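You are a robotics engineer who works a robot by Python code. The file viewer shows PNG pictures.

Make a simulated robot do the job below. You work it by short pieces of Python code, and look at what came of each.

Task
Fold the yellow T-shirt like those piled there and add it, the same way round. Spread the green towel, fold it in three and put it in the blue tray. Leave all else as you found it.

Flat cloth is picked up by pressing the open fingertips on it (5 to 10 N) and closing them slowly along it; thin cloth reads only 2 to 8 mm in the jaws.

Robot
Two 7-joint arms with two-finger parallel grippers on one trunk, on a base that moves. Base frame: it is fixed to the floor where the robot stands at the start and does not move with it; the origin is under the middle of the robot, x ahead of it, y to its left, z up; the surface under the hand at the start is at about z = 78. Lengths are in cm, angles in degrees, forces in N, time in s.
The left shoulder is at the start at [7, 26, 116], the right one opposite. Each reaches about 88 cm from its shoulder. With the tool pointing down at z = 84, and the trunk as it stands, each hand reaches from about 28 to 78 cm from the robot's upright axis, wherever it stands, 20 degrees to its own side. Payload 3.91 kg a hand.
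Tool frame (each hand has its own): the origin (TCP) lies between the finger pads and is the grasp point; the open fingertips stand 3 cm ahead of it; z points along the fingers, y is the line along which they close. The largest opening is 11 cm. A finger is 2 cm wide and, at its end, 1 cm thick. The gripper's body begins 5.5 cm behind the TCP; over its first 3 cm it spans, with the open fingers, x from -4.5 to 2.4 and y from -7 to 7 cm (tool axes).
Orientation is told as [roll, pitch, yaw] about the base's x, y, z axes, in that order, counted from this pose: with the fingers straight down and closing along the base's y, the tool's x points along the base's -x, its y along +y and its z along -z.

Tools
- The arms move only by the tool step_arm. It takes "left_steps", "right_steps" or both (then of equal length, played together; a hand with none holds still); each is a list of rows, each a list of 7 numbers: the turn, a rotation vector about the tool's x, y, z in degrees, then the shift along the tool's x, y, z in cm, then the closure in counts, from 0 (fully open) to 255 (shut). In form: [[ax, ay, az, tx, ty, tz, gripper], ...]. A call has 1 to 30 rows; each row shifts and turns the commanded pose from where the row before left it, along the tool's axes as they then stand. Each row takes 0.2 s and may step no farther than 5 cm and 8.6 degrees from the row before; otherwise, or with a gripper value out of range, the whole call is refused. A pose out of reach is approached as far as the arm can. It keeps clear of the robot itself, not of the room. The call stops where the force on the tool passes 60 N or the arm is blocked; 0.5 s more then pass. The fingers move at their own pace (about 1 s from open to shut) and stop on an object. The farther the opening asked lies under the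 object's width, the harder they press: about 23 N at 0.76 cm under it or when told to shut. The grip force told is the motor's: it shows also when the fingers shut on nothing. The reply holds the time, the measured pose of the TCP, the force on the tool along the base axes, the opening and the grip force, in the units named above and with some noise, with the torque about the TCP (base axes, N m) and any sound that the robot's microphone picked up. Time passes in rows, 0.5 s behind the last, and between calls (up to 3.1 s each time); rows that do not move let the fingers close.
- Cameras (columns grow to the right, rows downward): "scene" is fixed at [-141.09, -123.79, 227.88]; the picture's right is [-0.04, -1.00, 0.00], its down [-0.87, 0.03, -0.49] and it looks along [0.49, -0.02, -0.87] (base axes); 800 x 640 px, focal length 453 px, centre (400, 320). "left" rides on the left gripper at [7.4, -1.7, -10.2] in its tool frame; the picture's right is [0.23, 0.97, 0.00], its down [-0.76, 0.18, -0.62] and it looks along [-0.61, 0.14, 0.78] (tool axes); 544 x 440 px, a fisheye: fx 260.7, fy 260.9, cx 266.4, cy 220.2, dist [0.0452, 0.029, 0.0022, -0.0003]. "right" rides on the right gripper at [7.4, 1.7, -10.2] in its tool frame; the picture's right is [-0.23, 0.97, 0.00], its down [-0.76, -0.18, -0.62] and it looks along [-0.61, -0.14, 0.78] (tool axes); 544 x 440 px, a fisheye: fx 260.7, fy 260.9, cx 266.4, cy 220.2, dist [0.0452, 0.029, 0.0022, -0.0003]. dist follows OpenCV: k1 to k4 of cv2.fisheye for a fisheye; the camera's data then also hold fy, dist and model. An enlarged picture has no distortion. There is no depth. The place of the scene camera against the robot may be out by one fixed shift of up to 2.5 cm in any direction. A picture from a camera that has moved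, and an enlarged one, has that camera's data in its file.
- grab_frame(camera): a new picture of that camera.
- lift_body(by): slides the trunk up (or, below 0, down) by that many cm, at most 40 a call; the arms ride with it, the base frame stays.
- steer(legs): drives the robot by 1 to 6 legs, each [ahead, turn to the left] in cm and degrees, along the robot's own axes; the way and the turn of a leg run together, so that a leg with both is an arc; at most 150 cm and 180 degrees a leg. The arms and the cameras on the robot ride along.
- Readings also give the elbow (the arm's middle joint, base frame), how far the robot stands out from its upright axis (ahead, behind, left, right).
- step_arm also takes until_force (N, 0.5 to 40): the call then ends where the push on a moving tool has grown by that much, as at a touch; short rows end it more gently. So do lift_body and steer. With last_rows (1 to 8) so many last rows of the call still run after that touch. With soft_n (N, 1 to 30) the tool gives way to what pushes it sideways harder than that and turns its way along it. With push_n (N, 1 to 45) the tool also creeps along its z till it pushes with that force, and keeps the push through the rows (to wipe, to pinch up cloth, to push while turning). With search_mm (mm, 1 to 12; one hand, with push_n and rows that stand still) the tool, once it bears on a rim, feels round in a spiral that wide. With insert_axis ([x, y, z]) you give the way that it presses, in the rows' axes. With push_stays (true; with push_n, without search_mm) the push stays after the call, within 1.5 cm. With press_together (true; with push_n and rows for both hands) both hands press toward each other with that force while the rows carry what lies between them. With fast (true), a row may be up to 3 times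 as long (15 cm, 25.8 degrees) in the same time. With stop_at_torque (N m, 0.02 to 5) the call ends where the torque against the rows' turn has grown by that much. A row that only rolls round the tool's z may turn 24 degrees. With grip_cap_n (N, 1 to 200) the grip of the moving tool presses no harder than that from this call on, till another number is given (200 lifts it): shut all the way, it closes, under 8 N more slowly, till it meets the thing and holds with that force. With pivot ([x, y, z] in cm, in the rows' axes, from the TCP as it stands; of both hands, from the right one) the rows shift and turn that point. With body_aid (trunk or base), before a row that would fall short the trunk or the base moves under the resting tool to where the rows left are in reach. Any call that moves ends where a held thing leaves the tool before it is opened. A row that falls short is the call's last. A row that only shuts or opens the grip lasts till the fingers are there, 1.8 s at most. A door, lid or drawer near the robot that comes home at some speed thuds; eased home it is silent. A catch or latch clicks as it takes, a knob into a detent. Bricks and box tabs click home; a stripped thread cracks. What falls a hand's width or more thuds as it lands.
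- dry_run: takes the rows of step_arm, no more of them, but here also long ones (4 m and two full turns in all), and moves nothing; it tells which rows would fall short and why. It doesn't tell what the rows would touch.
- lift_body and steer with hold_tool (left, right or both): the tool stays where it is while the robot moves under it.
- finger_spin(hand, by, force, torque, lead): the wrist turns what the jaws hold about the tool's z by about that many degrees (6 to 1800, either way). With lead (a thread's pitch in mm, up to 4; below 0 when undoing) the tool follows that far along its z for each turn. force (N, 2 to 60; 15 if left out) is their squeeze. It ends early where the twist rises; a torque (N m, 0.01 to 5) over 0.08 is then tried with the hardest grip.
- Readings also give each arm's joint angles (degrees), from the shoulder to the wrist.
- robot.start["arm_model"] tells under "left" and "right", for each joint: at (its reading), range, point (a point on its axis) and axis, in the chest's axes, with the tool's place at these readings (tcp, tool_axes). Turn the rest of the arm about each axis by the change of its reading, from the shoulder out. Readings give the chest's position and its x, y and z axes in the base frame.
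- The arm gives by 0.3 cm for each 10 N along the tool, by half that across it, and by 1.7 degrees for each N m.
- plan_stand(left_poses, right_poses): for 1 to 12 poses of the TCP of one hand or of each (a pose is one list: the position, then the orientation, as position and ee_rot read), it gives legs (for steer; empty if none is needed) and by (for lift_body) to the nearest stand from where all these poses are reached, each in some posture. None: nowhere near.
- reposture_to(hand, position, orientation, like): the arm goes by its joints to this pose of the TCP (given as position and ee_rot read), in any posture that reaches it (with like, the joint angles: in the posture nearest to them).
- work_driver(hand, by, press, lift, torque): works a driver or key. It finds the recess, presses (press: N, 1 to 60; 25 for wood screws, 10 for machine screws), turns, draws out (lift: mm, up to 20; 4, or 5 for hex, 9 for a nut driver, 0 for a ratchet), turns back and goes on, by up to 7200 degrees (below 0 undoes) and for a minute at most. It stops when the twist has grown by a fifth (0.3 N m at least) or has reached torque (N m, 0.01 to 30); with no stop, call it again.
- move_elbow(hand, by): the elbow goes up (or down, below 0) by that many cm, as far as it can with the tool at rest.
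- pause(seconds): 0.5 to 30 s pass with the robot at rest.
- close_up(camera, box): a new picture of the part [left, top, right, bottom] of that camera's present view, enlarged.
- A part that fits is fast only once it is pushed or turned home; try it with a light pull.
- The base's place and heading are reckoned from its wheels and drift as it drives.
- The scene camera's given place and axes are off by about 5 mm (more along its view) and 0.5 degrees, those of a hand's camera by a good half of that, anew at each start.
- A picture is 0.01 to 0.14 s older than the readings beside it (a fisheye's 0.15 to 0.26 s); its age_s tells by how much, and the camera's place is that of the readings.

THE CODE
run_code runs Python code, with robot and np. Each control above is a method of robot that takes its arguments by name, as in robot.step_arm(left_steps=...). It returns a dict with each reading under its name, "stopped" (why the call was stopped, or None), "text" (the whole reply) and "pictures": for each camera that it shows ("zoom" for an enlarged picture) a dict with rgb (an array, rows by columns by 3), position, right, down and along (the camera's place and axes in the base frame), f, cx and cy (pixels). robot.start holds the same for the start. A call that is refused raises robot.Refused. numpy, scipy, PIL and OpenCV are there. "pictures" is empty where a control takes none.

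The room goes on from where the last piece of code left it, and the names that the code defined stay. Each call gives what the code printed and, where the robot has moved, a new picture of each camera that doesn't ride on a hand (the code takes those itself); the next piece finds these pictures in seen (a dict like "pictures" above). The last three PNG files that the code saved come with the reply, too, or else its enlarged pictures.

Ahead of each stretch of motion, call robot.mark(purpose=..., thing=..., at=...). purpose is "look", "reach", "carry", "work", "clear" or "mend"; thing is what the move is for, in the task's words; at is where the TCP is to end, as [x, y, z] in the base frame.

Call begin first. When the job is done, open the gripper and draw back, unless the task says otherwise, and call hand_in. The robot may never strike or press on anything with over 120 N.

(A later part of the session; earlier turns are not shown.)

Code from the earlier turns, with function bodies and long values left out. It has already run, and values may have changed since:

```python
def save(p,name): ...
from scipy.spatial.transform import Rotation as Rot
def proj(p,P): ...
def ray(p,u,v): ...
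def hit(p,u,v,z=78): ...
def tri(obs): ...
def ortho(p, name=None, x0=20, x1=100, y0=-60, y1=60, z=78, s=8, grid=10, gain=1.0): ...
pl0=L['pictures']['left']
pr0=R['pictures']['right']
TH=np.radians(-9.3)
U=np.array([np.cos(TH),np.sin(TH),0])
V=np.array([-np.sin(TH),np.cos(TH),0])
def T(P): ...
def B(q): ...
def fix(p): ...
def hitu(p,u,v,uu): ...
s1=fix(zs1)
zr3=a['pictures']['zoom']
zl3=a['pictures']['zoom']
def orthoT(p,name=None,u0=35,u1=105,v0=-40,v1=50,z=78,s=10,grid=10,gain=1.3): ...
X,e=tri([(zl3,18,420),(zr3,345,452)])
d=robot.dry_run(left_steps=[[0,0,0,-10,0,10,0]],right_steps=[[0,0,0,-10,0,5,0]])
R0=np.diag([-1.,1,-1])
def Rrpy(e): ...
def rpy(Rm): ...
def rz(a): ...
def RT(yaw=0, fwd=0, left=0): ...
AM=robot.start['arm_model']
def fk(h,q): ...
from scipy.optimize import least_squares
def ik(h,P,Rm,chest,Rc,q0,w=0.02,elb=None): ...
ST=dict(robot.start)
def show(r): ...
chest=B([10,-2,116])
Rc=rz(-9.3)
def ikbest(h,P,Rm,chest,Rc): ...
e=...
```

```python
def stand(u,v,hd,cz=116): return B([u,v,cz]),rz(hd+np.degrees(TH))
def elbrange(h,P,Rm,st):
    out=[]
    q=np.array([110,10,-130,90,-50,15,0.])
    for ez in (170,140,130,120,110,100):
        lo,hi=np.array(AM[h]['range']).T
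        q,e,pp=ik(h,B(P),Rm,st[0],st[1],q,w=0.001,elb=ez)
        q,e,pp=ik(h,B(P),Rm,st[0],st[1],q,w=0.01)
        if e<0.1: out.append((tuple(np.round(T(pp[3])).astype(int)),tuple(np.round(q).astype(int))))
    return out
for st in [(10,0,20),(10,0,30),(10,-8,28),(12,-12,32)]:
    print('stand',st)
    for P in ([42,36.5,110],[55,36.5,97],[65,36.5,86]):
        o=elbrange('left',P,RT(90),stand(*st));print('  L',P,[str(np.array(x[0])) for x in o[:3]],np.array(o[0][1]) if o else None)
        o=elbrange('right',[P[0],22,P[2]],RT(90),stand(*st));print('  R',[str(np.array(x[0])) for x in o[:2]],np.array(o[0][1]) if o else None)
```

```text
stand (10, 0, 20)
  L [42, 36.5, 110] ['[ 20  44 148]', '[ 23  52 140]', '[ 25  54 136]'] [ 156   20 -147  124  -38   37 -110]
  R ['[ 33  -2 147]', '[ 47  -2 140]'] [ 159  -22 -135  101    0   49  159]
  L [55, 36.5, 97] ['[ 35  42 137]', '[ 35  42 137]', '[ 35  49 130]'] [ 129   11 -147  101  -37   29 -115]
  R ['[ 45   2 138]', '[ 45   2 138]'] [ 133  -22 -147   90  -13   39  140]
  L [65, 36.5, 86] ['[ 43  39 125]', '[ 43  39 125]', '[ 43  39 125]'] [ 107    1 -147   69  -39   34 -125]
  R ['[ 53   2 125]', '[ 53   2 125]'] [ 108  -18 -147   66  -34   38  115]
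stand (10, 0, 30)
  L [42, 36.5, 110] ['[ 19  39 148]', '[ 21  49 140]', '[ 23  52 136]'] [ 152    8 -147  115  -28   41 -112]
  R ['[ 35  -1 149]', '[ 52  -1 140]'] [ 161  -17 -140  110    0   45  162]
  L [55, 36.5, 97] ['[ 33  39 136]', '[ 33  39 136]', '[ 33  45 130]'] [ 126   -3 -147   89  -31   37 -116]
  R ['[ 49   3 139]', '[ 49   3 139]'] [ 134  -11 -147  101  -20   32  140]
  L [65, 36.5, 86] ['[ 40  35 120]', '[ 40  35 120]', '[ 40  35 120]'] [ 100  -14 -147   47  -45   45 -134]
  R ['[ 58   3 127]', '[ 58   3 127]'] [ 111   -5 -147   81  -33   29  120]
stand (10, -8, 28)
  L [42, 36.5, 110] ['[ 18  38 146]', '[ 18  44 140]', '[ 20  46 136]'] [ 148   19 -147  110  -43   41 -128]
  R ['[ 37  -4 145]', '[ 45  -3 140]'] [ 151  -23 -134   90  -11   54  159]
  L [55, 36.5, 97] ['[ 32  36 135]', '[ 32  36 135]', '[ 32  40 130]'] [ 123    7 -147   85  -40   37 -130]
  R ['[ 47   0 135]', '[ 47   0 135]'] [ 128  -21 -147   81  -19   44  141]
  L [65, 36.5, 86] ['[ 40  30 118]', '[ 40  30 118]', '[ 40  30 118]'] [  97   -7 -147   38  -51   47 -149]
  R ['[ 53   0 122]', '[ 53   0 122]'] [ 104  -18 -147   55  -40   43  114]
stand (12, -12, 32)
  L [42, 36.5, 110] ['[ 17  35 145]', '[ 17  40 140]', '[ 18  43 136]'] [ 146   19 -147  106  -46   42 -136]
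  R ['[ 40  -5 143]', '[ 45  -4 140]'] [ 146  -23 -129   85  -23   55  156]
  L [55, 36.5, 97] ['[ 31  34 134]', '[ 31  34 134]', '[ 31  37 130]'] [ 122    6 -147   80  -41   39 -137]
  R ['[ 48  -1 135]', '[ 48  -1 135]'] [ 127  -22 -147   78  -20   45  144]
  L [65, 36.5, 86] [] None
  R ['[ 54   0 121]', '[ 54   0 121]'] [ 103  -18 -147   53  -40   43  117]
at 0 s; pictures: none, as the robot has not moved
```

```python
from scipy.interpolate import PchipInterpolator, CubicSpline
from scipy.spatial.transform import Slerp
from scipy.ndimage import gaussian_filter1d
def cnt(w): return int(round(np.clip(255*(1-w/11.),0,255)))
GR={'left':11.,'right':11.}
def pose(h): return np.array(ST[h+'_position'],float),Rrpy(ST[h+'_ee_rot'])
def plan(wps,v=3.2,w=7.0,smooth=0.12,start=None,ramp=2.5):
    # wps: {hand:[(Tpos,R,width),...]} equal counts; returns {hand:[(P,R,width)]} one per row
    K=len(next(iter(wps.values())));N=200*K;s=np.linspace(0,K,N+1);D={};m=np.zeros(N)
    for h,ws in wps.items():
        p0,r0=pose(h) if start is None else start[h][:2];g0=GR[h] if start is None else start[h][2]
        Ps=np.array([p0]+[B(x[0]) for x in ws]);Rs=Rot.from_matrix([r0]+[x[1] for x in ws]);Gs=[g0]+[x[2] for x in ws]
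        P=np.stack([np.interp(s,range(K+1),Ps[:,i]) for i in range(3)],1)
        if K>1 and smooth:
            n=200;ext=np.concatenate([2*P[0]-P[n:0:-1],P,2*P[-1]-P[-2:-n-2:-1]]);P=gaussian_filter1d(ext,smooth*200,axis=0)[n:-n]
        Rr=Slerp(range(K+1),Rs)(s);G=np.interp(s,range(K+1),Gs);D[h]=(P,Rr,G)
        m=np.maximum(m,np.maximum(np.linalg.norm(np.diff(P,axis=0),axis=1)/v,np.degrees((Rr[:-1].inv()*Rr[1:]).magnitude())/w))
        m=np.maximum(m,np.abs(np.diff(G))/2.2)
    c=np.concatenate([[0],np.cumsum(m+1e-7)]);Lt=c[-1]
    n=1
    while True:
        sp=np.minimum(1,np.minimum((np.arange(n)+1)/ramp,(n-np.arange(n))/ramp))
        if sp.sum()>=Lt:break
        n+=1
    tt=np.cumsum(sp)/sp.sum()*Lt;si=np.interp(tt,c,np.arange(N+1));out={}
    for h,(P,Rr,G) in D.items():
        out[h]=[(np.array([np.interp(x,np.arange(N+1),P[:,i]) for i in range(3)]),Rr[int(round(x))].as_matrix(),float(np.interp(x,np.arange(N+1),G))) for x in si]
    return out
def torows(h,seq,start=None):
    p,r=pose(h) if start is None else start;rows=[]
    for P,Rm,g in seq:
        rows.append([float(x) for x in np.degrees(Rot.from_matrix(r.T@Rm).as_rotvec())]+[float(x) for x in r.T@(P-p)]+[cnt(g)]);p,r=P,Rm
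    return rows
def upd(r):
    global ST
    if 'left_position' in r: ST=r
    return r
def run(pl,verbose=True,**kw):
    n=len(next(iter(pl.values())));k=int(np.ceil(n/30));idx=np.linspace(0,n,k+1).round().astype(int)
    allrows={h:torows(h,pl[h]) for h in pl}
    for a,b in zip(idx[:-1],idx[1:]):
        r=upd(robot.step_arm(**{h+'_steps':allrows[h][a:b] for h in pl},**kw))
        for h in pl: GR[h]=pl[h][b-1][2]
        if verbose: show(r)
        if r['stopped']: print('STOPPED',r['text']);break
    return r
def dry(pl):
    n=len(next(iter(pl.values())));k=int(np.ceil(n/30));ii=list(range(n-1,-1,-k))[::-1]
    print(n,'rows:',robot.dry_run(**{h+'_steps':torows(h,[pl[h][i] for i in ii]) for h in pl})['text'])
def last(pl): return {h:pl[h][-1] for h in pl}
def cat(*pls): return {h:sum([p[h] for p in pls],[]) for h in pls[0]}
def predict(pl,every=3,st=None,q0=None):
    ch,Rc=(np.array(ST['chest position']),np.array(ST['chest axes']).T) if st is None else st
    for h in pl:
        q=np.array(ST[h+'_joint angles']) if q0 is None else q0[h]
        for i,(P,Rm,g) in enumerate(pl[h]):
            q,e,pp=ik(h,P,Rm,ch,Rc,q)
            if i%every==0 or i==len(pl[h])-1: print(h[0],i,np.round(T(P),1),np.round(q),'err %.1f'%e,'elb',np.round(T(pp[3])),'wr',np.round(T(pp[5])))
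def both(u,z,Rm,g,vl,vr): return ([u,vl,z],Rm,g),([u,vr,z],Rm,g)
def pair(lst): return {'left':[x[0] for x in lst],'right':[x[1] for x in lst]}
VL,VR=12.0,-27.7
p1=plan(pair([both(62.8,86,RT(90),5,VL,VR)]))
p2=plan(pair([both(62.8,81,RT(90),0,VL,VR)]),start=last(p1))
p3=plan(pair([both(57,98,RT(90),0,VL,VR),both(44,114,RT(90),0,VL,VR),both(35,116,RT(90),0,VL,VR)]),start=last(p2))
p4=plan(pair([both(73.5,81.5,RT(90),0,VL,VR)]),start=last(p3))
pp_=cat(p1,p2,p3,p4);dry(pp_);predict(pp_,4)
```

```text
53 rows: left hand would fall short: row 25, 26, 27 (row 25: joint 2, 3 at its end (1 is at the shoulder); short by 0.6 cm and 0.0 degrees; no clear posture reaches the last pose from here; it does with the base 10.0 cm ahead and 0.0 to the left and the trunk moved by -15.0; with body_aid the robot looks for a place from which the rows are in reach)
l 0 [ 37.5  12.3 101.3] [ 140.    1. -129.  124.  -34.   24. -150.] err 0.0 elb [ 29.  29. 144.] wr [ 38.  12. 120.]
l 4 [45.5 12.2 96.5] [ 129.   -3. -134.  108.  -37.   25. -136.] err 0.0 elb [ 34.  28. 138.] wr [ 46.  12. 115.]
l 8 [53.9 12.1 91.4] [ 117.   -7. -137.   86.  -41.   30. -122.] err 0.0 elb [ 38.  26. 131.] wr [ 54.  12. 110.]
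l 12 [62.  12.  86.5] [ 104.  -14. -143.   56.  -45.   40. -111.] err 0.0 elb [ 40.  22. 122.] wr [ 62.  12. 106.]
l 16 [62.8 12.  81.8] [  97.  -16. -146.   48.  -44.   40. -111.] err 0.0 elb [ 40.  21. 118.] wr [ 63.  12. 101.]
l 20 [60.6 12.  87.4] [ 106.  -12. -140.   62.  -46.   37. -107.] err 0.0 elb [ 40.  23. 124.] wr [ 61.  12. 106.]
l 24 [56.1 12.  98.9] [ 121.   -6. -131.   79.  -51.   38. -102.] err 0.0 elb [ 36.  26. 134.] wr [ 56.  12. 118.]
l 28 [ 48.4  12.  108.5] [ 134.    1. -122.   96.  -55.   41.  -94.] err 0.0 elb [ 31.  30. 141.] wr [ 48.  12. 128.]
l 32 [ 38.6  12.  115.2] [ 145.    9. -111.  112.  -57.   46.  -82.] err 0.0 elb [ 25.  33. 146.] wr [ 39.  12. 134.]
l 36 [ 37.8  12.  113.5] [ 143.    9. -110.  116.  -55.   43.  -79.] err 0.0 elb [ 25.  34. 146.] wr [ 38.  12. 132.]
l 40 [ 47.2  12.  105.1] [ 131.    2. -121.  101.  -54.   35.  -91.] err 0.0 elb [ 32.  30. 140.] wr [ 47.  12. 124.]
l 44 [56.6 12.  96.6] [ 119.   -6. -132.   78.  -50.   37. -102.] err 0.0 elb [ 37.  26. 132.] wr [ 57.  12. 116.]
l 48 [66.  12.  88.2] [  96.  -21. -147.   28.  -58.   53. -126.] err 0.4 elb [ 39.  17. 117.] wr [ 66.  12. 107.]
l 52 [73.5 12.  81.5] [  88.  -20. -147.   23.  -51.   47. -126.] err 7.2 elb [ 39.  18. 112.] wr [ 66.  14. 101.]
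r 0 [ 57.2 -27.2  96.2] [ 118.   43. -124.  102.  -73.   17.  143.] err 0.0 elb [ 41. -44. 128.] wr [ 57. -27. 115.]
r 4 [ 59.  -27.3  93. ] [ 115.   41. -128.   98.  -68.   16.  116.] err 0.0 elb [ 42. -43. 127.] wr [ 59. -27. 112.]
r 8 [ 60.8 -27.5  89.6] [ 112.   39. -132.   92.  -62.   16.   88.] err 0.0 elb [ 44. -41. 126.] wr [ 61. -28. 109.]
r 12 [ 62.6 -27.7  86.3] [ 109.   35. -137.   87.  -55.   17.   62.] err 0.0 elb [ 45. -39. 124.] wr [ 63. -28. 105.]
r 16 [ 62.8 -27.7  81.8] [ 104.   34. -138.   84.  -51.   15.   59.] err 0.0 elb [ 46. -39. 122.] wr [ 63. -28. 101.]
r 20 [ 60.6 -27.7  87.4] [ 112.   37. -137.   93.  -56.   16.   62.] err 0.0 elb [ 44. -41. 126.] wr [ 61. -28. 106.]
r 24 [ 56.1 -27.7  98.9] [ 128.   42. -135.  106.  -66.   22.   67.] err 0.0 elb [ 39. -44. 133.] wr [ 56. -28. 118.]
r 28 [ 48.4 -27.7 108.5] [ 145.   46. -131.  120.  -74.   32.   75.] err 0.0 elb [ 33. -47. 138.] wr [ 48. -28. 128.]
r 32 [ 38.6 -27.7 115.2] [ 161.   49. -124.  135.  -78.   46.   86.] err 0.0 elb [ 26. -50. 141.] wr [ 39. -28. 134.]
r 36 [ 37.8 -27.7 113.5] [ 160.   51. -124.  138.  -76.   45.   89.] err 0.0 elb [ 26. -50. 140.] wr [ 38. -28. 132.]
r 40 [ 47.2 -27.7 105.1] [ 142.   48. -131.  125.  -72.   27.   79.] err 0.0 elb [ 34. -48. 136.] wr [ 47. -28. 124.]
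r 44 [ 56.6 -27.7  96.6] [ 125.   41. -135.  105.  -64.   20.   67.] err 0.0 elb [ 40. -43. 131.] wr [ 57. -28. 116.]
r 48 [ 66.  -27.7  88.2] [ 110.   31. -139.   77.  -56.   24.   56.] err 0.0 elb [ 46. -37. 125.] wr [ 66. -28. 107.]
r 52 [ 73.5 -27.7  81.5] [  94.   18. -147.   42.  -48.   41.   48.] err 0.0 elb [ 49. -29. 116.] wr [ 73. -28. 101.]
at 0 s; pictures: scene
```

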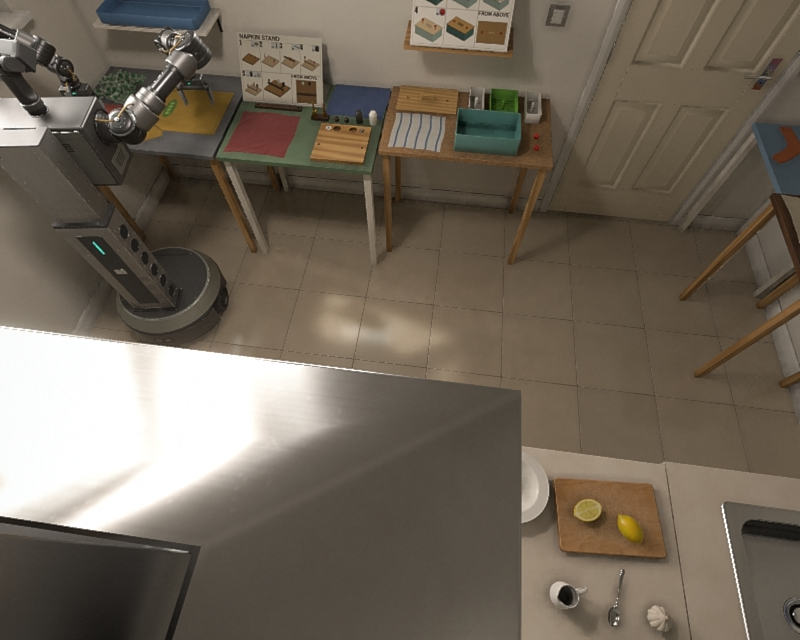

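```python
q00={'left':np.array(ST['left_joint angles']),'right':np.array(ST['right_joint angles'])}
p3=plan(pair([both(57,98,RT(90,-5),0,VL,VR),both(44,113,RT(90,-15),0,VL,VR),both(36,115,RT(90,-20),0,VL,VR)]),start=last(p2))
p4=plan(pair([both(74,81.5,RT(90),0,VL,VR)]),start=last(p3))
for st in [(10,0,-8,116),(10,0,-16,116),(12,0,-10,116)]:
    print(st);predict(cat(p2,p3,p4),5,st=stand(*st))
```

```text
(10, 0, -8, 116)
l 0 [62.8 12.  85.2] [ 113.   16. -141.  107.  -43.   10.  -87.] err 0.0 elb [ 56.  28. 128.] wr [ 63.  12. 104.]
l 5 [61.6 12.  84.6] [ 112.   16. -140.  108.  -42.    9.  -86.] err 0.0 elb [ 56.  28. 128.] wr [ 62.  12. 104.]
l 10 [55.7 12.  99.3] [ 132.   20. -133.  121.  -47.   27.  -78.] err 0.0 elb [ 50.  32. 139.] wr [ 58.  12. 118.]
l 15 [ 45.3  12.  111.4] [ 148.   25. -122.  131.  -46.   50.  -64.] err 0.0 elb [ 42.  36. 145.] wr [ 50.  12. 130.]
l 20 [ 36.9  12.  114.2] [ 152.   30. -113.  139.  -36.   57.  -46.] err 0.0 elb [ 40.  39. 146.] wr [ 43.  12. 132.]
l 25 [ 48.   12.  104.4] [ 139.   23. -127.  130.  -45.   38.  -68.] err 0.0 elb [ 47.  34. 142.] wr [ 53.  12. 123.]
l 30 [59.6 12.  94.2] [ 124.   18. -137.  111.  -46.   26.  -85.] err 0.0 elb [ 53.  30. 135.] wr [ 62.  12. 113.]
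l 35 [71.2 12.  84. ] [ 108.   11. -145.   84.  -40.   24.  -98.] err 0.0 elb [ 57.  25. 125.] wr [ 72.  12. 103.]
l 37 [74.  12.  81.5] [ 104.    9. -146.   76.  -39.   25. -100.] err 0.0 elb [ 58.  24. 123.] wr [ 74.  12. 101.]
r 0 [ 62.8 -27.7  85.2] [ 107.   17. -133.   92.  -51.   15.   66.] err 0.0 elb [ 47. -41. 125.] wr [ 63. -28. 104.]
r 5 [ 61.6 -27.7  84.6] [ 107.   18. -133.   94.  -51.   14.   67.] err 0.0 elb [ 47. -41. 125.] wr [ 62. -28. 104.]
r 10 [ 55.7 -27.7  99.3] [ 125.   23. -128.  108.  -61.   29.   72.] err 0.0 elb [ 42. -43. 135.] wr [ 58. -28. 118.]
r 15 [ 45.3 -27.7 111.4] [ 142.   28. -122.  121.  -67.   51.   77.] err 0.0 elb [ 33. -45. 142.] wr [ 50. -28. 130.]
r 20 [ 36.9 -27.7 114.2] [ 149.   34. -116.  132.  -65.   61.   88.] err 0.0 elb [ 29. -48. 143.] wr [ 43. -28. 132.]
r 25 [ 48.  -27.7 104.4] [ 133.   27. -125.  119.  -64.   40.   78.] err 0.0 elb [ 38. -45. 139.] wr [ 53. -28. 123.]
r 30 [ 59.6 -27.7  94.2] [ 118.   18. -132.   97.  -58.   30.   67.] err 0.0 elb [ 45. -41. 131.] wr [ 62. -28. 113.]
r 35 [ 71.2 -27.7  84. ] [ 102.    6. -140.   64.  -50.   31.   55.] err 0.0 elb [ 50. -34. 121.] wr [ 72. -28. 103.]
r 37 [ 74.  -27.7  81.5] [  97.    2. -143.   52.  -47.   35.   53.] err 0.0 elb [ 51. -32. 118.] wr [ 74. -28. 101.]
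(10, 0, -16, 116)
l 0 [62.8 12.  85.2] [ 116.   24. -146.  115.  -41.    5.  -83.] err 0.0 elb [ 59.  28. 129.] wr [ 63.  12. 104.]
l 5 [61.6 12.  84.6] [ 115.   25. -146.  116.  -41.    4.  -82.] err 0.0 elb [ 59.  28. 129.] wr [ 62.  12. 104.]
l 10 [55.7 12.  99.3] [ 137.   28. -140.  129.  -46.   24.  -74.] err 0.0 elb [ 52.  31. 140.] wr [ 58.  12. 118.]
l 15 [ 45.3  12.  111.4] [ 156.   32. -130.  138.  -42.   49.  -59.] err 0.0 elb [ 44.  36. 146.] wr [ 50.  12. 130.]
l 20 [ 36.9  12.  114.2] [ 170.   28. -137.  144.  -19.   57.  -43.] err 0.5 elb [ 36.  36. 149.] wr [ 44.  12. 132.]
l 25 [ 48.   12.  104.4] [ 151.   23. -147.  137.  -30.   35.  -64.] err 0.0 elb [ 46.  31. 146.] wr [ 53.  12. 123.]
l 30 [59.6 12.  94.2] [ 130.   25. -147.  120.  -40.   22.  -80.] err 0.0 elb [ 55.  29. 136.] wr [ 62.  12. 113.]
l 35 [71.2 12.  84. ] [ 111.   22. -147.   94.  -41.   18.  -95.] err 0.0 elb [ 60.  26. 126.] wr [ 72.  12. 103.]
l 37 [74.  12.  81.5] [ 107.   21. -147.   86.  -40.   18.  -98.] err 0.0 elb [ 61.  25. 124.] wr [ 74.  12. 101.]
r 0 [ 62.8 -27.7  85.2] [ 107.    4. -136.   83.  -47.   22.   64.] err 0.0 elb [ 45. -38. 125.] wr [ 63. -28. 104.]
r 5 [ 61.6 -27.7  84.6] [ 107.    5. -136.   85.  -47.   21.   65.] err 0.0 elb [ 45. -38. 125.] wr [ 62. -28. 104.]
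r 10 [ 55.7 -27.7  99.3] [ 125.   11. -130.   99.  -55.   34.   69.] err 0.0 elb [ 39. -40. 136.] wr [ 58. -28. 118.]
r 15 [ 45.3 -27.7 111.4] [ 141.   17. -124.  112.  -62.   53.   72.] err 0.0 elb [ 31. -42. 144.] wr [ 50. -28. 130.]
r 20 [ 36.9 -27.7 114.2] [ 147.   24. -119.  125.  -62.   60.   80.] err 0.0 elb [ 26. -45. 145.] wr [ 43. -28. 132.]
r 25 [ 48.  -27.7 104.4] [ 132.   15. -127.  111.  -59.   44.   73.] err 0.0 elb [ 35. -42. 140.] wr [ 53. -28. 123.]
r 30 [ 59.6 -27.7  94.2] [ 117.    5. -134.   87.  -53.   36.   64.] err 0.0 elb [ 43. -38. 131.] wr [ 62. -28. 113.]
r 35 [ 71.2 -27.7  84. ] [  99.   -9. -147.   48.  -46.   43.   54.] err 0.0 elb [ 47. -30. 119.] wr [ 72. -28. 103.]
r 37 [ 74.  -27.7  81.5] [  88.  -14. -147.   24.  -55.   48.   40.] err 0.6 elb [ 47. -26. 112.] wr [ 73. -28. 101.]
(12, 0, -10, 116)
l 0 [62.8 12.  85.2] [ 114.   17. -142.  113.  -41.    6.  -83.] err 0.0 elb [ 59.  28. 129.] wr [ 63.  12. 104.]
l 5 [61.6 12.  84.6] [ 114.   17. -142.  115.  -41.    6.  -82.] err 0.0 elb [ 59.  28. 129.] wr [ 62.  12. 104.]
l 10 [55.7 12.  99.3] [ 134.   22. -135.  127.  -45.   25.  -73.] err 0.0 elb [ 52.  31. 140.] wr [ 58.  12. 118.]
l 15 [ 45.3  12.  111.4] [ 152.   27. -124.  136.  -41.   49.  -58.] err 0.0 elb [ 44.  36. 146.] wr [ 50.  12. 130.]
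l 20 [ 36.9  12.  114.2] [ 157.   31. -116.  143.  -29.   57.  -39.] err 0.0 elb [ 41.  39. 147.] wr [ 43.  12. 132.]
l 25 [ 48.   12.  104.4] [ 142.   24. -129.  136.  -41.   36.  -63.] err 0.0 elb [ 49.  34. 143.] wr [ 53.  12. 123.]
l 30 [59.6 12.  94.2] [ 126.   20. -139.  118.  -43.   23.  -80.] err 0.0 elb [ 55.  30. 136.] wr [ 62.  12. 113.]
l 35 [71.2 12.  84. ] [ 111.   14. -146.   92.  -39.   20.  -94.] err 0.0 elb [ 60.  26. 127.] wr [ 72.  12. 103.]
l 37 [74.  12.  81.5] [ 106.   13. -147.   85.  -38.   20.  -97.] err 0.0 elb [ 61.  25. 124.] wr [ 74.  12. 101.]
r 0 [ 62.8 -27.7  85.2] [ 107.   17. -132.   95.  -52.   13.   67.] err 0.0 elb [ 48. -41. 125.] wr [ 63. -28. 104.]
r 5 [ 61.6 -27.7  84.6] [ 107.   17. -132.   97.  -52.   13.   68.] err 0.0 elb [ 48. -42. 125.] wr [ 62. -28. 104.]
r 10 [ 55.7 -27.7  99.3] [ 125.   22. -126.  111.  -61.   28.   74.] err 0.0 elb [ 42. -44. 135.] wr [ 58. -28. 118.]
r 15 [ 45.3 -27.7 111.4] [ 142.   28. -119.  123.  -67.   51.   79.] err 0.0 elb [ 34. -46. 142.] wr [ 50. -28. 130.]
r 20 [ 36.9 -27.7 114.2] [ 148.   34. -113.  134.  -64.   61.   90.] err 0.0 elb [ 29. -49. 143.] wr [ 43. -28. 132.]
r 25 [ 48.  -27.7 104.4] [ 133.   26. -122.  122.  -64.   40.   80.] err 0.0 elb [ 38. -46. 139.] wr [ 53. -28. 123.]
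r 30 [ 59.6 -27.7  94.2] [ 118.   17. -130.  100.  -59.   28.   68.] err 0.0 elb [ 46. -42. 131.] wr [ 62. -28. 113.]
r 35 [ 71.2 -27.7  84. ] [ 102.    6. -138.   68.  -51.   29.   56.] err 0.0 elb [ 51. -35. 122.] wr [ 72. -28. 103.]
r 37 [ 74.  -27.7  81.5] [  97.    2. -140.   57.  -48.   32.   54.] err 0.0 elb [ 52. -33. 119.] wr [ 74. -28. 101.]
at 0 s; pictures: none, as the robot has not moved
```

```python
robot.mark(purpose='reach',thing='yellow T-shirt',at=list(map(float,B([62.8,VL,81]))))
r=upd(robot.steer(legs=[[10,-17.5]]));show(r)
def shots():
    return robot.grab_frame(camera='left')['pictures']['left'],robot.grab_frame(camera='right')['pictures']['right']
pl1,pr1=shots()
orthoT(pl1,'a.png');orthoT(pr1,'b.png')
a=robot.close_up(camera='scene',box=[80,30,260,174]);zs=fix(a['pictures']['zoom']);orthoT(zs,'c.png')
```

```text
left T [ 48.82   0.55 101.88] rot [0.2, 0.0, -18.1] F [-0.1, 0.3, 0.2] w 11.0 0.1 elbT [ 45.81  19.15 144.3 ] q [140.9, 1.0, -127.8, 125.8, -33.9, 24.4, -150.7]
right T [ 56.   -43.31  96.58] rot [0.0, 0.0, -18.0] F [0.2, 0.1, 0.1] w 11.0 0.0 elbT [ 35.6  -54.67 128.5 ] q [118.6, 43.7, -123.3, 102.7, -73.2, 17.0, 145.6]
t 2.0 stopped None base [10.19, -1.24, -17.9] chest [10.05, -1.48, 116.03] []
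at 2 s; pictures: scene, a.png, b.png, c.png
```

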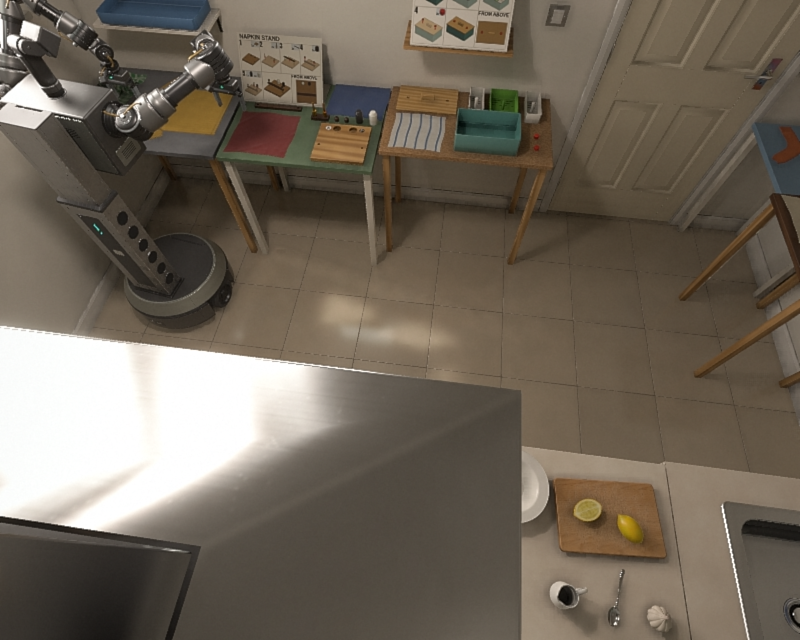

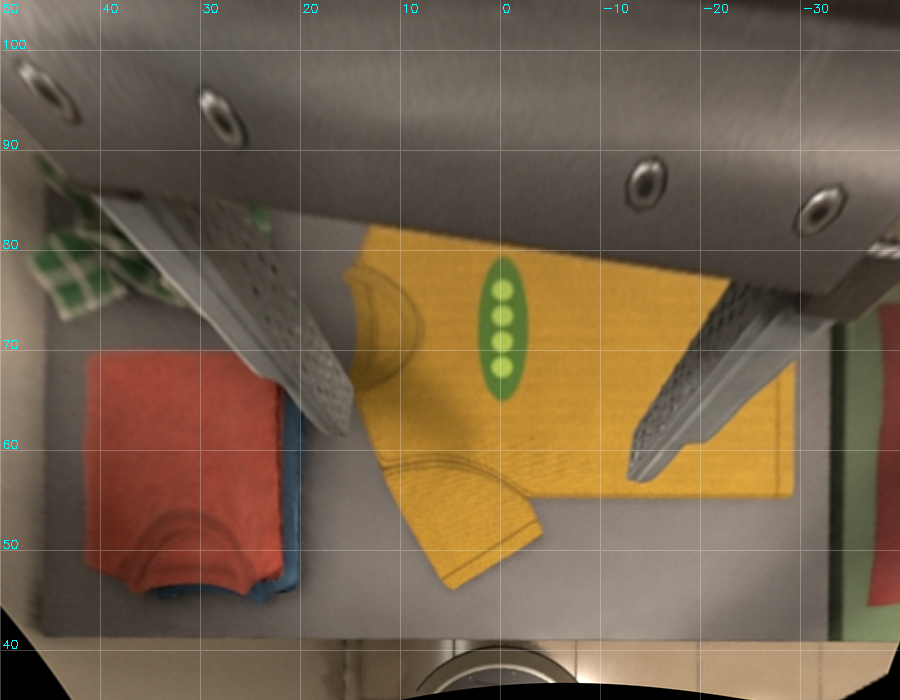

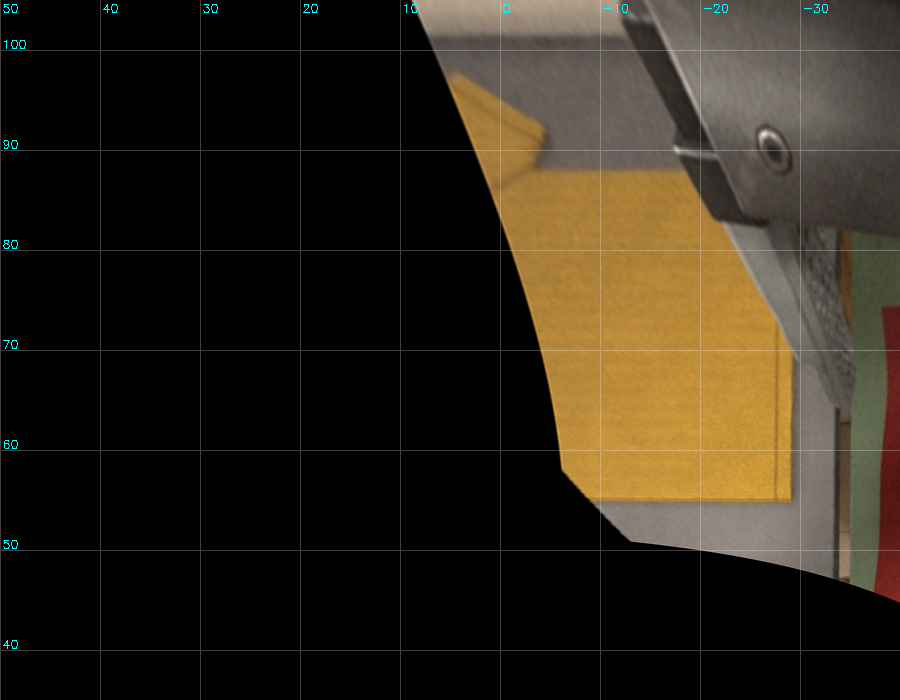

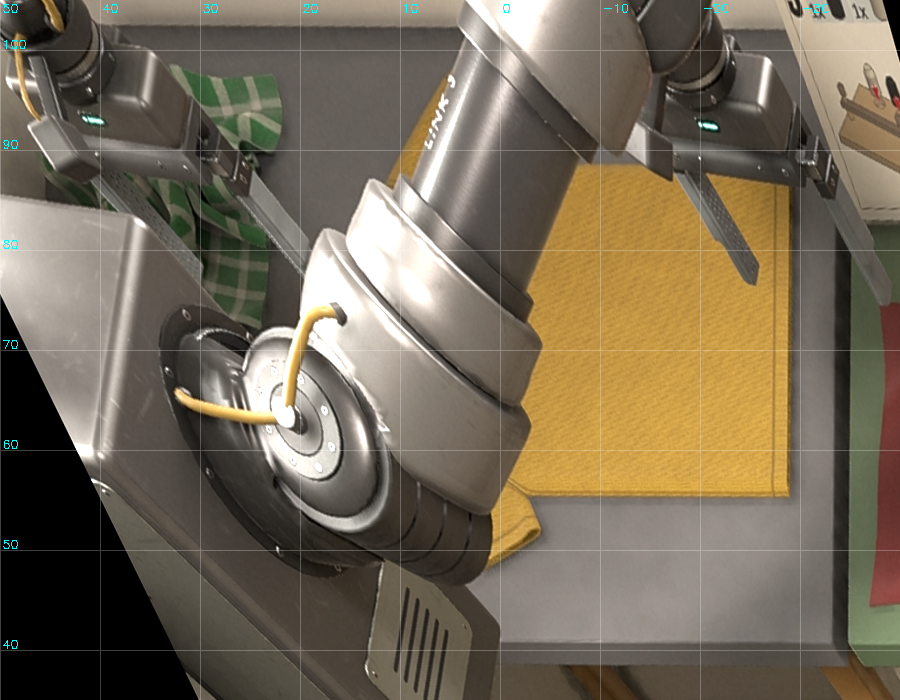

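```python
def zoomT(cam,p,u0,u1,v0,v1,z=78):
    c=proj(p,B(np.array([[a,b,z] for a in np.linspace(u0,u1,5) for b in np.linspace(v0,v1,5)],float)))
    W,H=(800,640) if cam=='scene' else (544,440)
    box=[int(np.clip(c[:,0].min()-2,0,W-20)),int(np.clip(c[:,1].min()-2,0,H-20)),int(np.clip(c[:,0].max()+2,20,W)),int(np.clip(c[:,1].max()+2,20,H))]
    q=robot.close_up(camera=cam,box=box)['pictures']['zoom']
    return fix(q) if cam=='scene' else q
pile0=zoomT('left',pl1,42,70,16,42,81);orthoT(pile0,'a.png',40,75,15,50,z=81.3,s=20,grid=5,gain=1.8)
robot.mark(purpose='reach',thing='yellow T-shirt',at=list(map(float,B([62.8,VL,81]))))
p1=plan(pair([both(62.8,84,RT(90),5,VL,VR)]),v=3.5,w=8);dry(p1)
run(p1)
pl2,pr2=shots()
orthoT(pl2,'b.png',45,85,-10,30,s=18,grid=5);orthoT(pr2,'c.png',45,85,-40,0,s=18,grid=5)
```

```text
14 rows: every row is in reach
left T [62.83 12.02 83.92] rot [0.1, -0.1, 80.8] F [0.1, -0.2, -0.2] w 4.9 0.0 elbT [ 57.79  31.35 123.  ] q [104.1, 22.3, -126.5, 105.6, -57.0, 4.8, -90.8]
right T [ 62.88 -27.72  83.98] rot [0.3, 0.0, 80.8] F [-0.2, -0.1, 0.1] w 4.9 0.0 elbT [ 47.49 -41.88 121.8 ] q [101.9, 18.9, -125.3, 89.8, -58.8, 11.6, 61.7]
t 5.6 stopped None base [10.18, -1.24, -17.9] chest [10.12, -1.54, 116.05] [("left joints allow a turn about the tool's z of", [80.0, -270.0]), ("right joints allow a turn about the tool's z of", [120.0, -240.0])]
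at 6 s; pictures: scene, a.png, b.png, c.png
```

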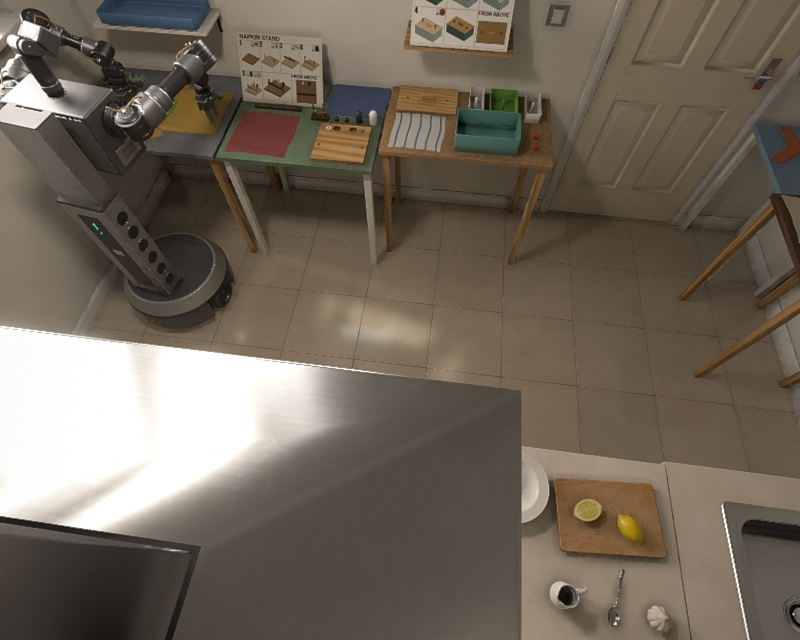

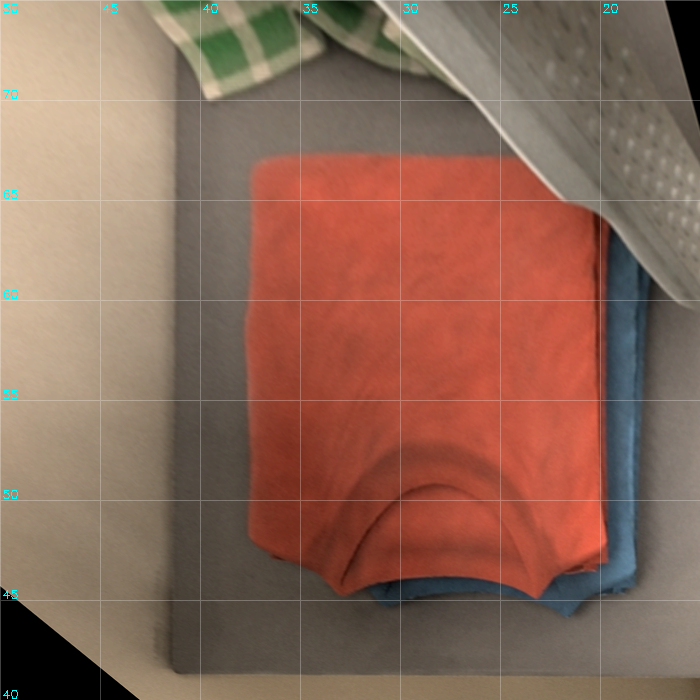

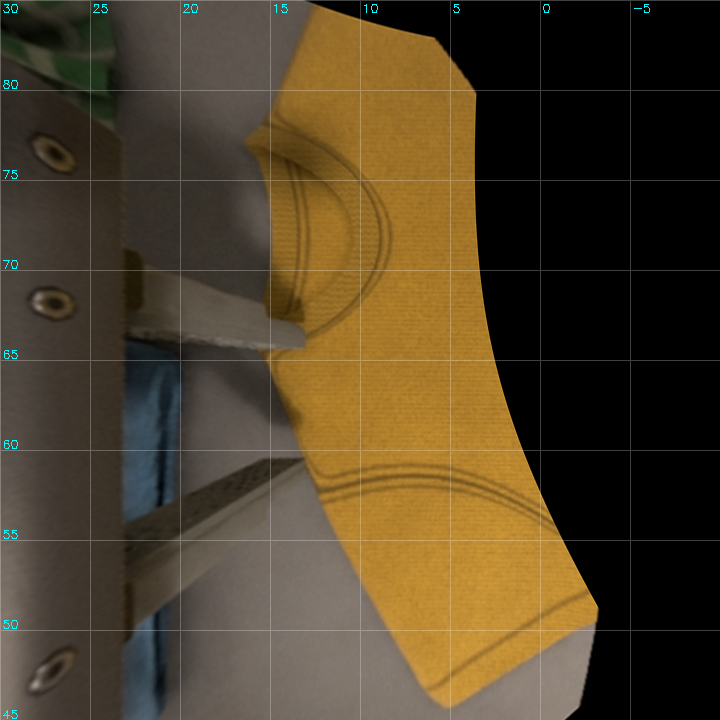

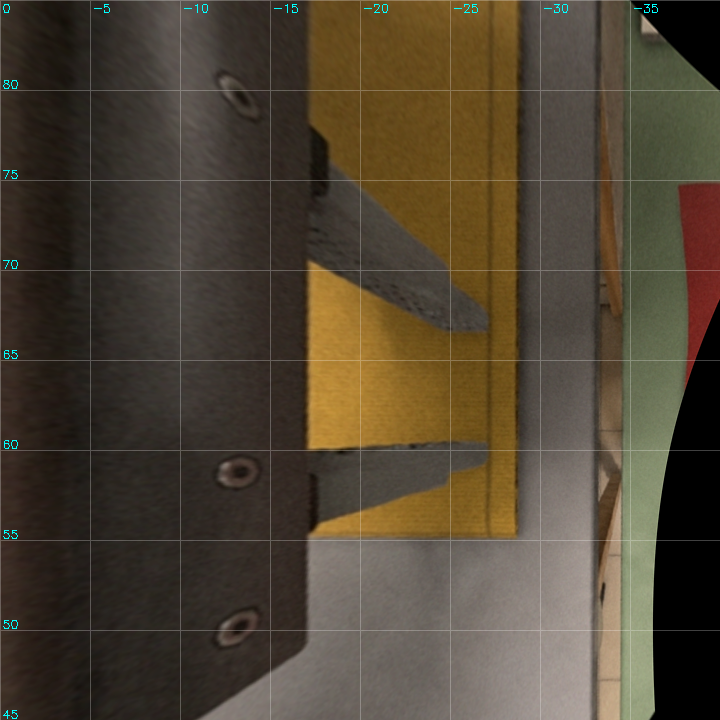

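```python
VL,VR=12.3,-27.4
def pinch(hands,w0,F=7,step=0.5,pre=4):
    ws=[w0]*pre+list(np.arange(w0-step,0.9,-step))+[0,0,0,0]
    r=upd(robot.step_arm(**{h+'_steps':[[0,0,0,0,0,0,cnt(w)] for w in ws] for h in hands},push_n=F))
    for h in hands: GR[h]=0
    show(r);return r
run(plan(pair([both(62.8,81.4,RT(90),5,VL,VR)]),v=1.2))
r=pinch(['left','right'],5)
print(r['text'])
pl3,pr3=shots();save(pl3,'a.png');save(pr3,'b.png')
```

```text
left T [62.79 12.27 81.5 ] rot [0.1, -0.1, 80.7] F [0.0, 0.1, 0.3] w 4.9 0.1 elbT [ 58.12  31.2  121.2 ] q [101.2, 22.2, -127.3, 104.1, -55.7, 2.6, -92.1]
right T [ 62.78 -27.46  81.44] rot [-0.2, -0.1, 80.8] F [0.5, -0.4, 0.6] w 4.9 0.0 elbT [ 47.87 -41.71 119.9 ] q [98.9, 18.5, -125.6, 88.7, -57.3, 8.9, 61.5]
t 6.9 stopped None base [10.19, -1.24, -17.9] chest [10.09, -1.55, 116.05] [("left joints allow a turn about the tool's z of", [80.0, -270.0]), ("right joints allow a turn about the tool's z of", [120.0, -240.0])]
left T [62.79 12.22 81.2 ] rot [-0.4, 0.2, 80.6] F [-0.1, -0.8, 7.0] w 0.39 23.1 elbT [ 58.11  31.3  120.9 ] q [100.7, 22.3, -127.2, 104.0, -55.5, 1.7, -92.4]
right T [ 62.74 -27.39  81.27] rot [-0.3, 0.0, 80.7] F [0.6, -0.2, 6.9] w 0.45 6.5 elbT [ 47.85 -41.61 119.7 ] q [98.5, 18.4, -125.4, 88.4, -57.3, 8.8, 61.4]
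t 16.7 stopped None base [10.19, -1.24, -17.9] chest [9.98, -1.53, 116.05] [('left_mean force', [0.08, -0.37, 6.74]), ('right_mean force', [0.31, -0.21, 6.76]), ("left joints allow a turn about the tool's z of", [80.0, -270.0]), ("right joints allow a turn about the tool's z of", [120.0, -240.0])]
time: 16.7
left_position: [63.94, 1.91, 81.2]
left_ee_rot: [-0.4, 0.2, 80.6]
left_wrist_force: [-0.1, -0.8, 7.0]
left_mean force: [0.08, -0.37, 6.74]
left_ft_torque: [-0.04, 0.0, -0.03]
left_grip_width: 0.39
left_finger_force: 23.1
left_joint angles: [100.7, 22.3, -127.2, 104.0, -55.5, 1.7, -92.4]
left_elbow: [62.4, 21.5, 120.9]
right_position: [57.49, -37.17, 81.27]
right_ee_rot: [-0.3, 0.0, 80.7]
right_wrist_force: [0.6, -0.2, 6.9]
right_mean force: [0.31, -0.21, 6.76]
right_ft_torque: [0.01, 0.02, 0.0]
right_grip_width: 0.45
right_finger_force: 6.5
right_joint angles: [98.5, 18.4, -125.4, 88.4, -57.3, 8.8, 61.4]
right_elbow: [40.5, -48.8, 119.7]
left joints allow a turn about the tool's z of: [80.0, -270.0]
right joints allow a turn about the tool's z of: [120.0, -240.0]
trunk travel left (down, up): [-67.0, 27.0]
robot x, y, heading: [10.19, -1.24, -17.9]
stands out: [62.0, 28.0, 46.0, 44.0]
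chest position: [9.98, -1.53, 116.05]
chest axes: [[0.951, -0.3091, 0.001], [0.3091, 0.951, 0.0001], [-0.001, 0.0002, 1.0]]
at 17 s; pictures: scene, a.png, b.png
```

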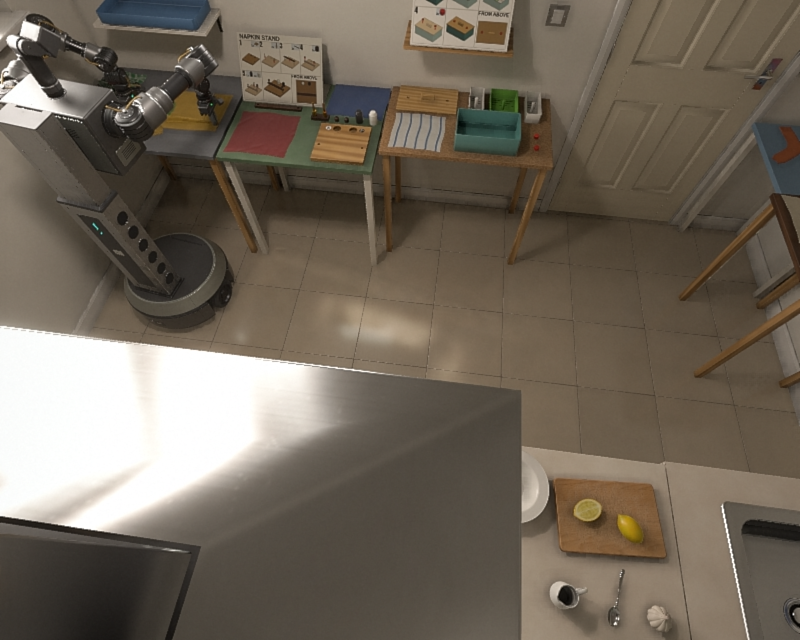

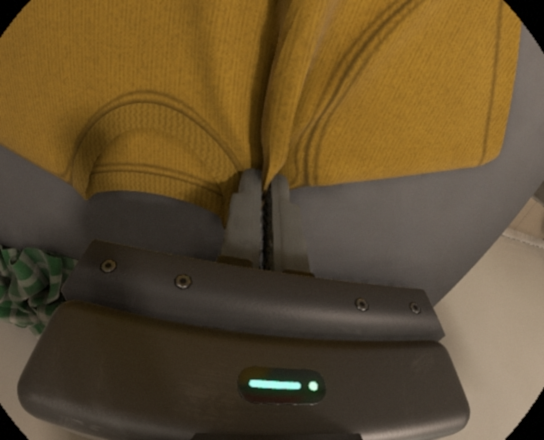

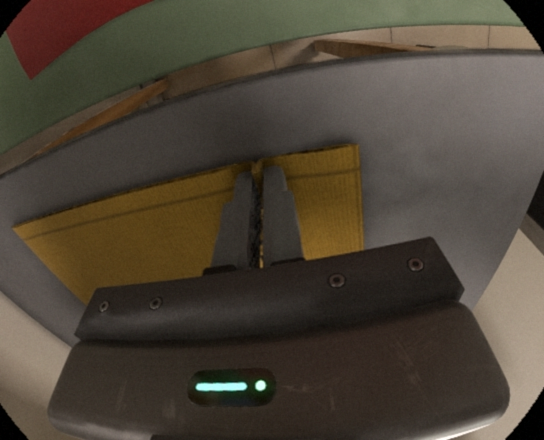

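```python
a=robot.close_up(camera='left',box=[190,90,350,250]);save(a['pictures']['zoom'],'a.png')
a=robot.close_up(camera='right',box=[180,120,340,280]);save(a['pictures']['zoom'],'b.png')
a=robot.close_up(camera='scene',box=[120,50,250,154]);save(a['pictures']['zoom'],'c.png')
print(a.get('right_finger_force'),a.keys())
```

```text
None dict_keys(['stopped', 'text', '6.15 times; it has an f, cx and cy of its own', 'pictures'])
at 17 s; pictures: a.png, b.png, c.png
```

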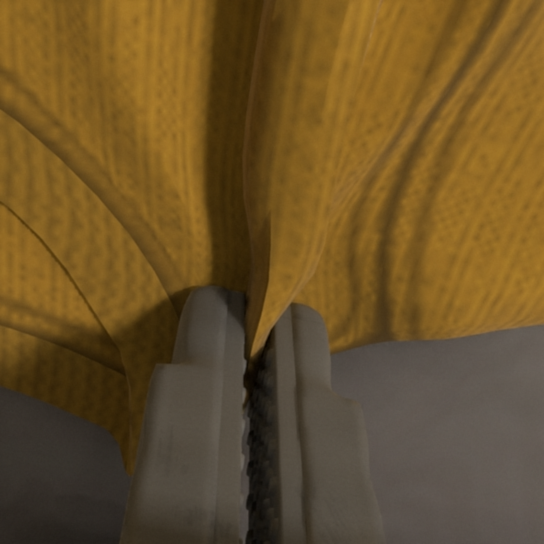

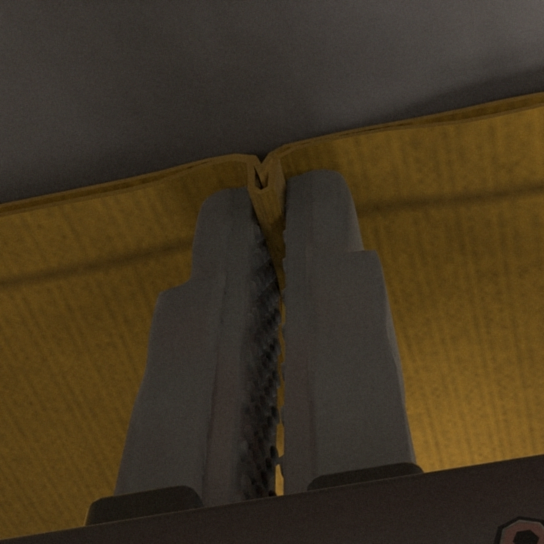

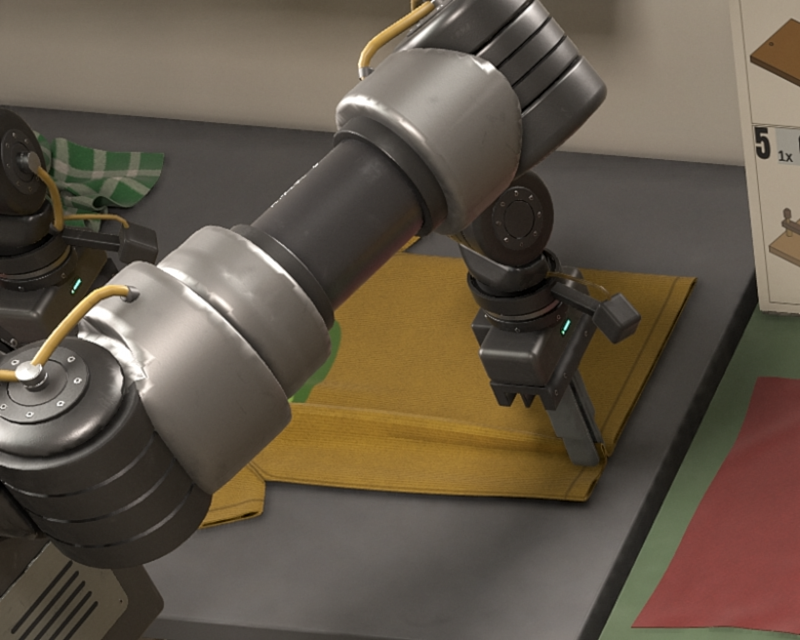

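```python
orthoT(pl0,'a.png',-20,60,10,70,z=0,s=8,grid=5,gain=2)
orthoT(pl1,'b.png',-20,60,10,70,z=0,s=8,grid=5,gain=2)
p3=plan(pair([both(58,98,RT(90,-5),0,VL,VR),both(47,114,RT(90,-15),0,VL,VR),both(38,117.3,RT(90,-20),0,VL,VR)]),v=2.4)
dry(p3);predict({'left':p3['left']},4)
def ikj3(h,P,Rm,j3,st=None,q0=None):
    ch,Rc=(np.array(ST['chest position']),np.array(ST['chest axes']).T) if st is None else st
    Pc=Rc.T@(P-ch);Rr=Rc.T@Rm;lo,hi=np.array(AM[h]['range']).T
    def f(q):
        p,R_,pts,_=fk(h,q);return np.concatenate([p-Pc,Rot.from_matrix(R_@Rr.T).as_rotvec()*40,[0.02*(q[2]-j3)]])
    s=least_squares(f,np.clip(ST[h+'_joint angles'] if q0 is None else q0,lo+.1,hi-.1),bounds=(lo,hi))
    return np.round(s.x),round(np.linalg.norm(s.fun[:6]),1),np.round(T(Rc@fk(h,s.x)[2][3]+ch))
for j3 in (-140,-126,-110,-95): print(ikj3('left',*p3['left'][-1][:2],j3))
```

```text
21 rows: every row is in reach
l 0 [62.5 12.2 82.1] [ 102.   23. -127.  105.  -56.    3.  -92.] err 0.0 elb [ 58.  31. 122.] wr [ 62.  12. 101.]
l 4 [60.  12.3 90.8] [ 112.   25. -123.  113.  -61.   12.  -86.] err 0.0 elb [ 56.  33. 128.] wr [ 61.  12. 110.]
l 8 [56.7 12.3 99.7] [ 123.   27. -117.  119.  -65.   26.  -82.] err 0.0 elb [ 53.  35. 134.] wr [ 59.  12. 119.]
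l 12 [ 51.4  12.3 107.6] [ 132.   29. -111.  124.  -67.   41.  -76.] err 0.0 elb [ 49.  36. 138.] wr [ 55.  12. 126.]
l 16 [ 45.2  12.3 114.7] [ 140.   31. -103.  128.  -65.   57.  -67.] err 0.0 elb [ 46.  38. 142.] wr [ 50.  12. 133.]
l 20 [ 38.   12.3 117.3] [141.  34. -93. 135. -55.  65. -48.] err 0.0 elb [ 44.  40. 142.] wr [ 44.  12. 135.]
(array([ 170.,   21., -138.,  135.,  -15.,   64.,  -50.]), np.float64(0.0), array([ 31.,  35., 151.]))
(array([ 163.,   27., -126.,  135.,  -27.,   64.,  -50.]), np.float64(0.0), array([ 35.,  38., 149.]))
(array([ 153.,   32., -110.,  135.,  -41.,   64.,  -49.]), np.float64(0.0), array([ 40.,  40., 145.]))
(array([143.,  34., -95., 135., -54.,  65., -48.]), np.float64(0.0), array([ 44.,  40., 142.]))
at 17 s; pictures: scene, a.png, b.png
```

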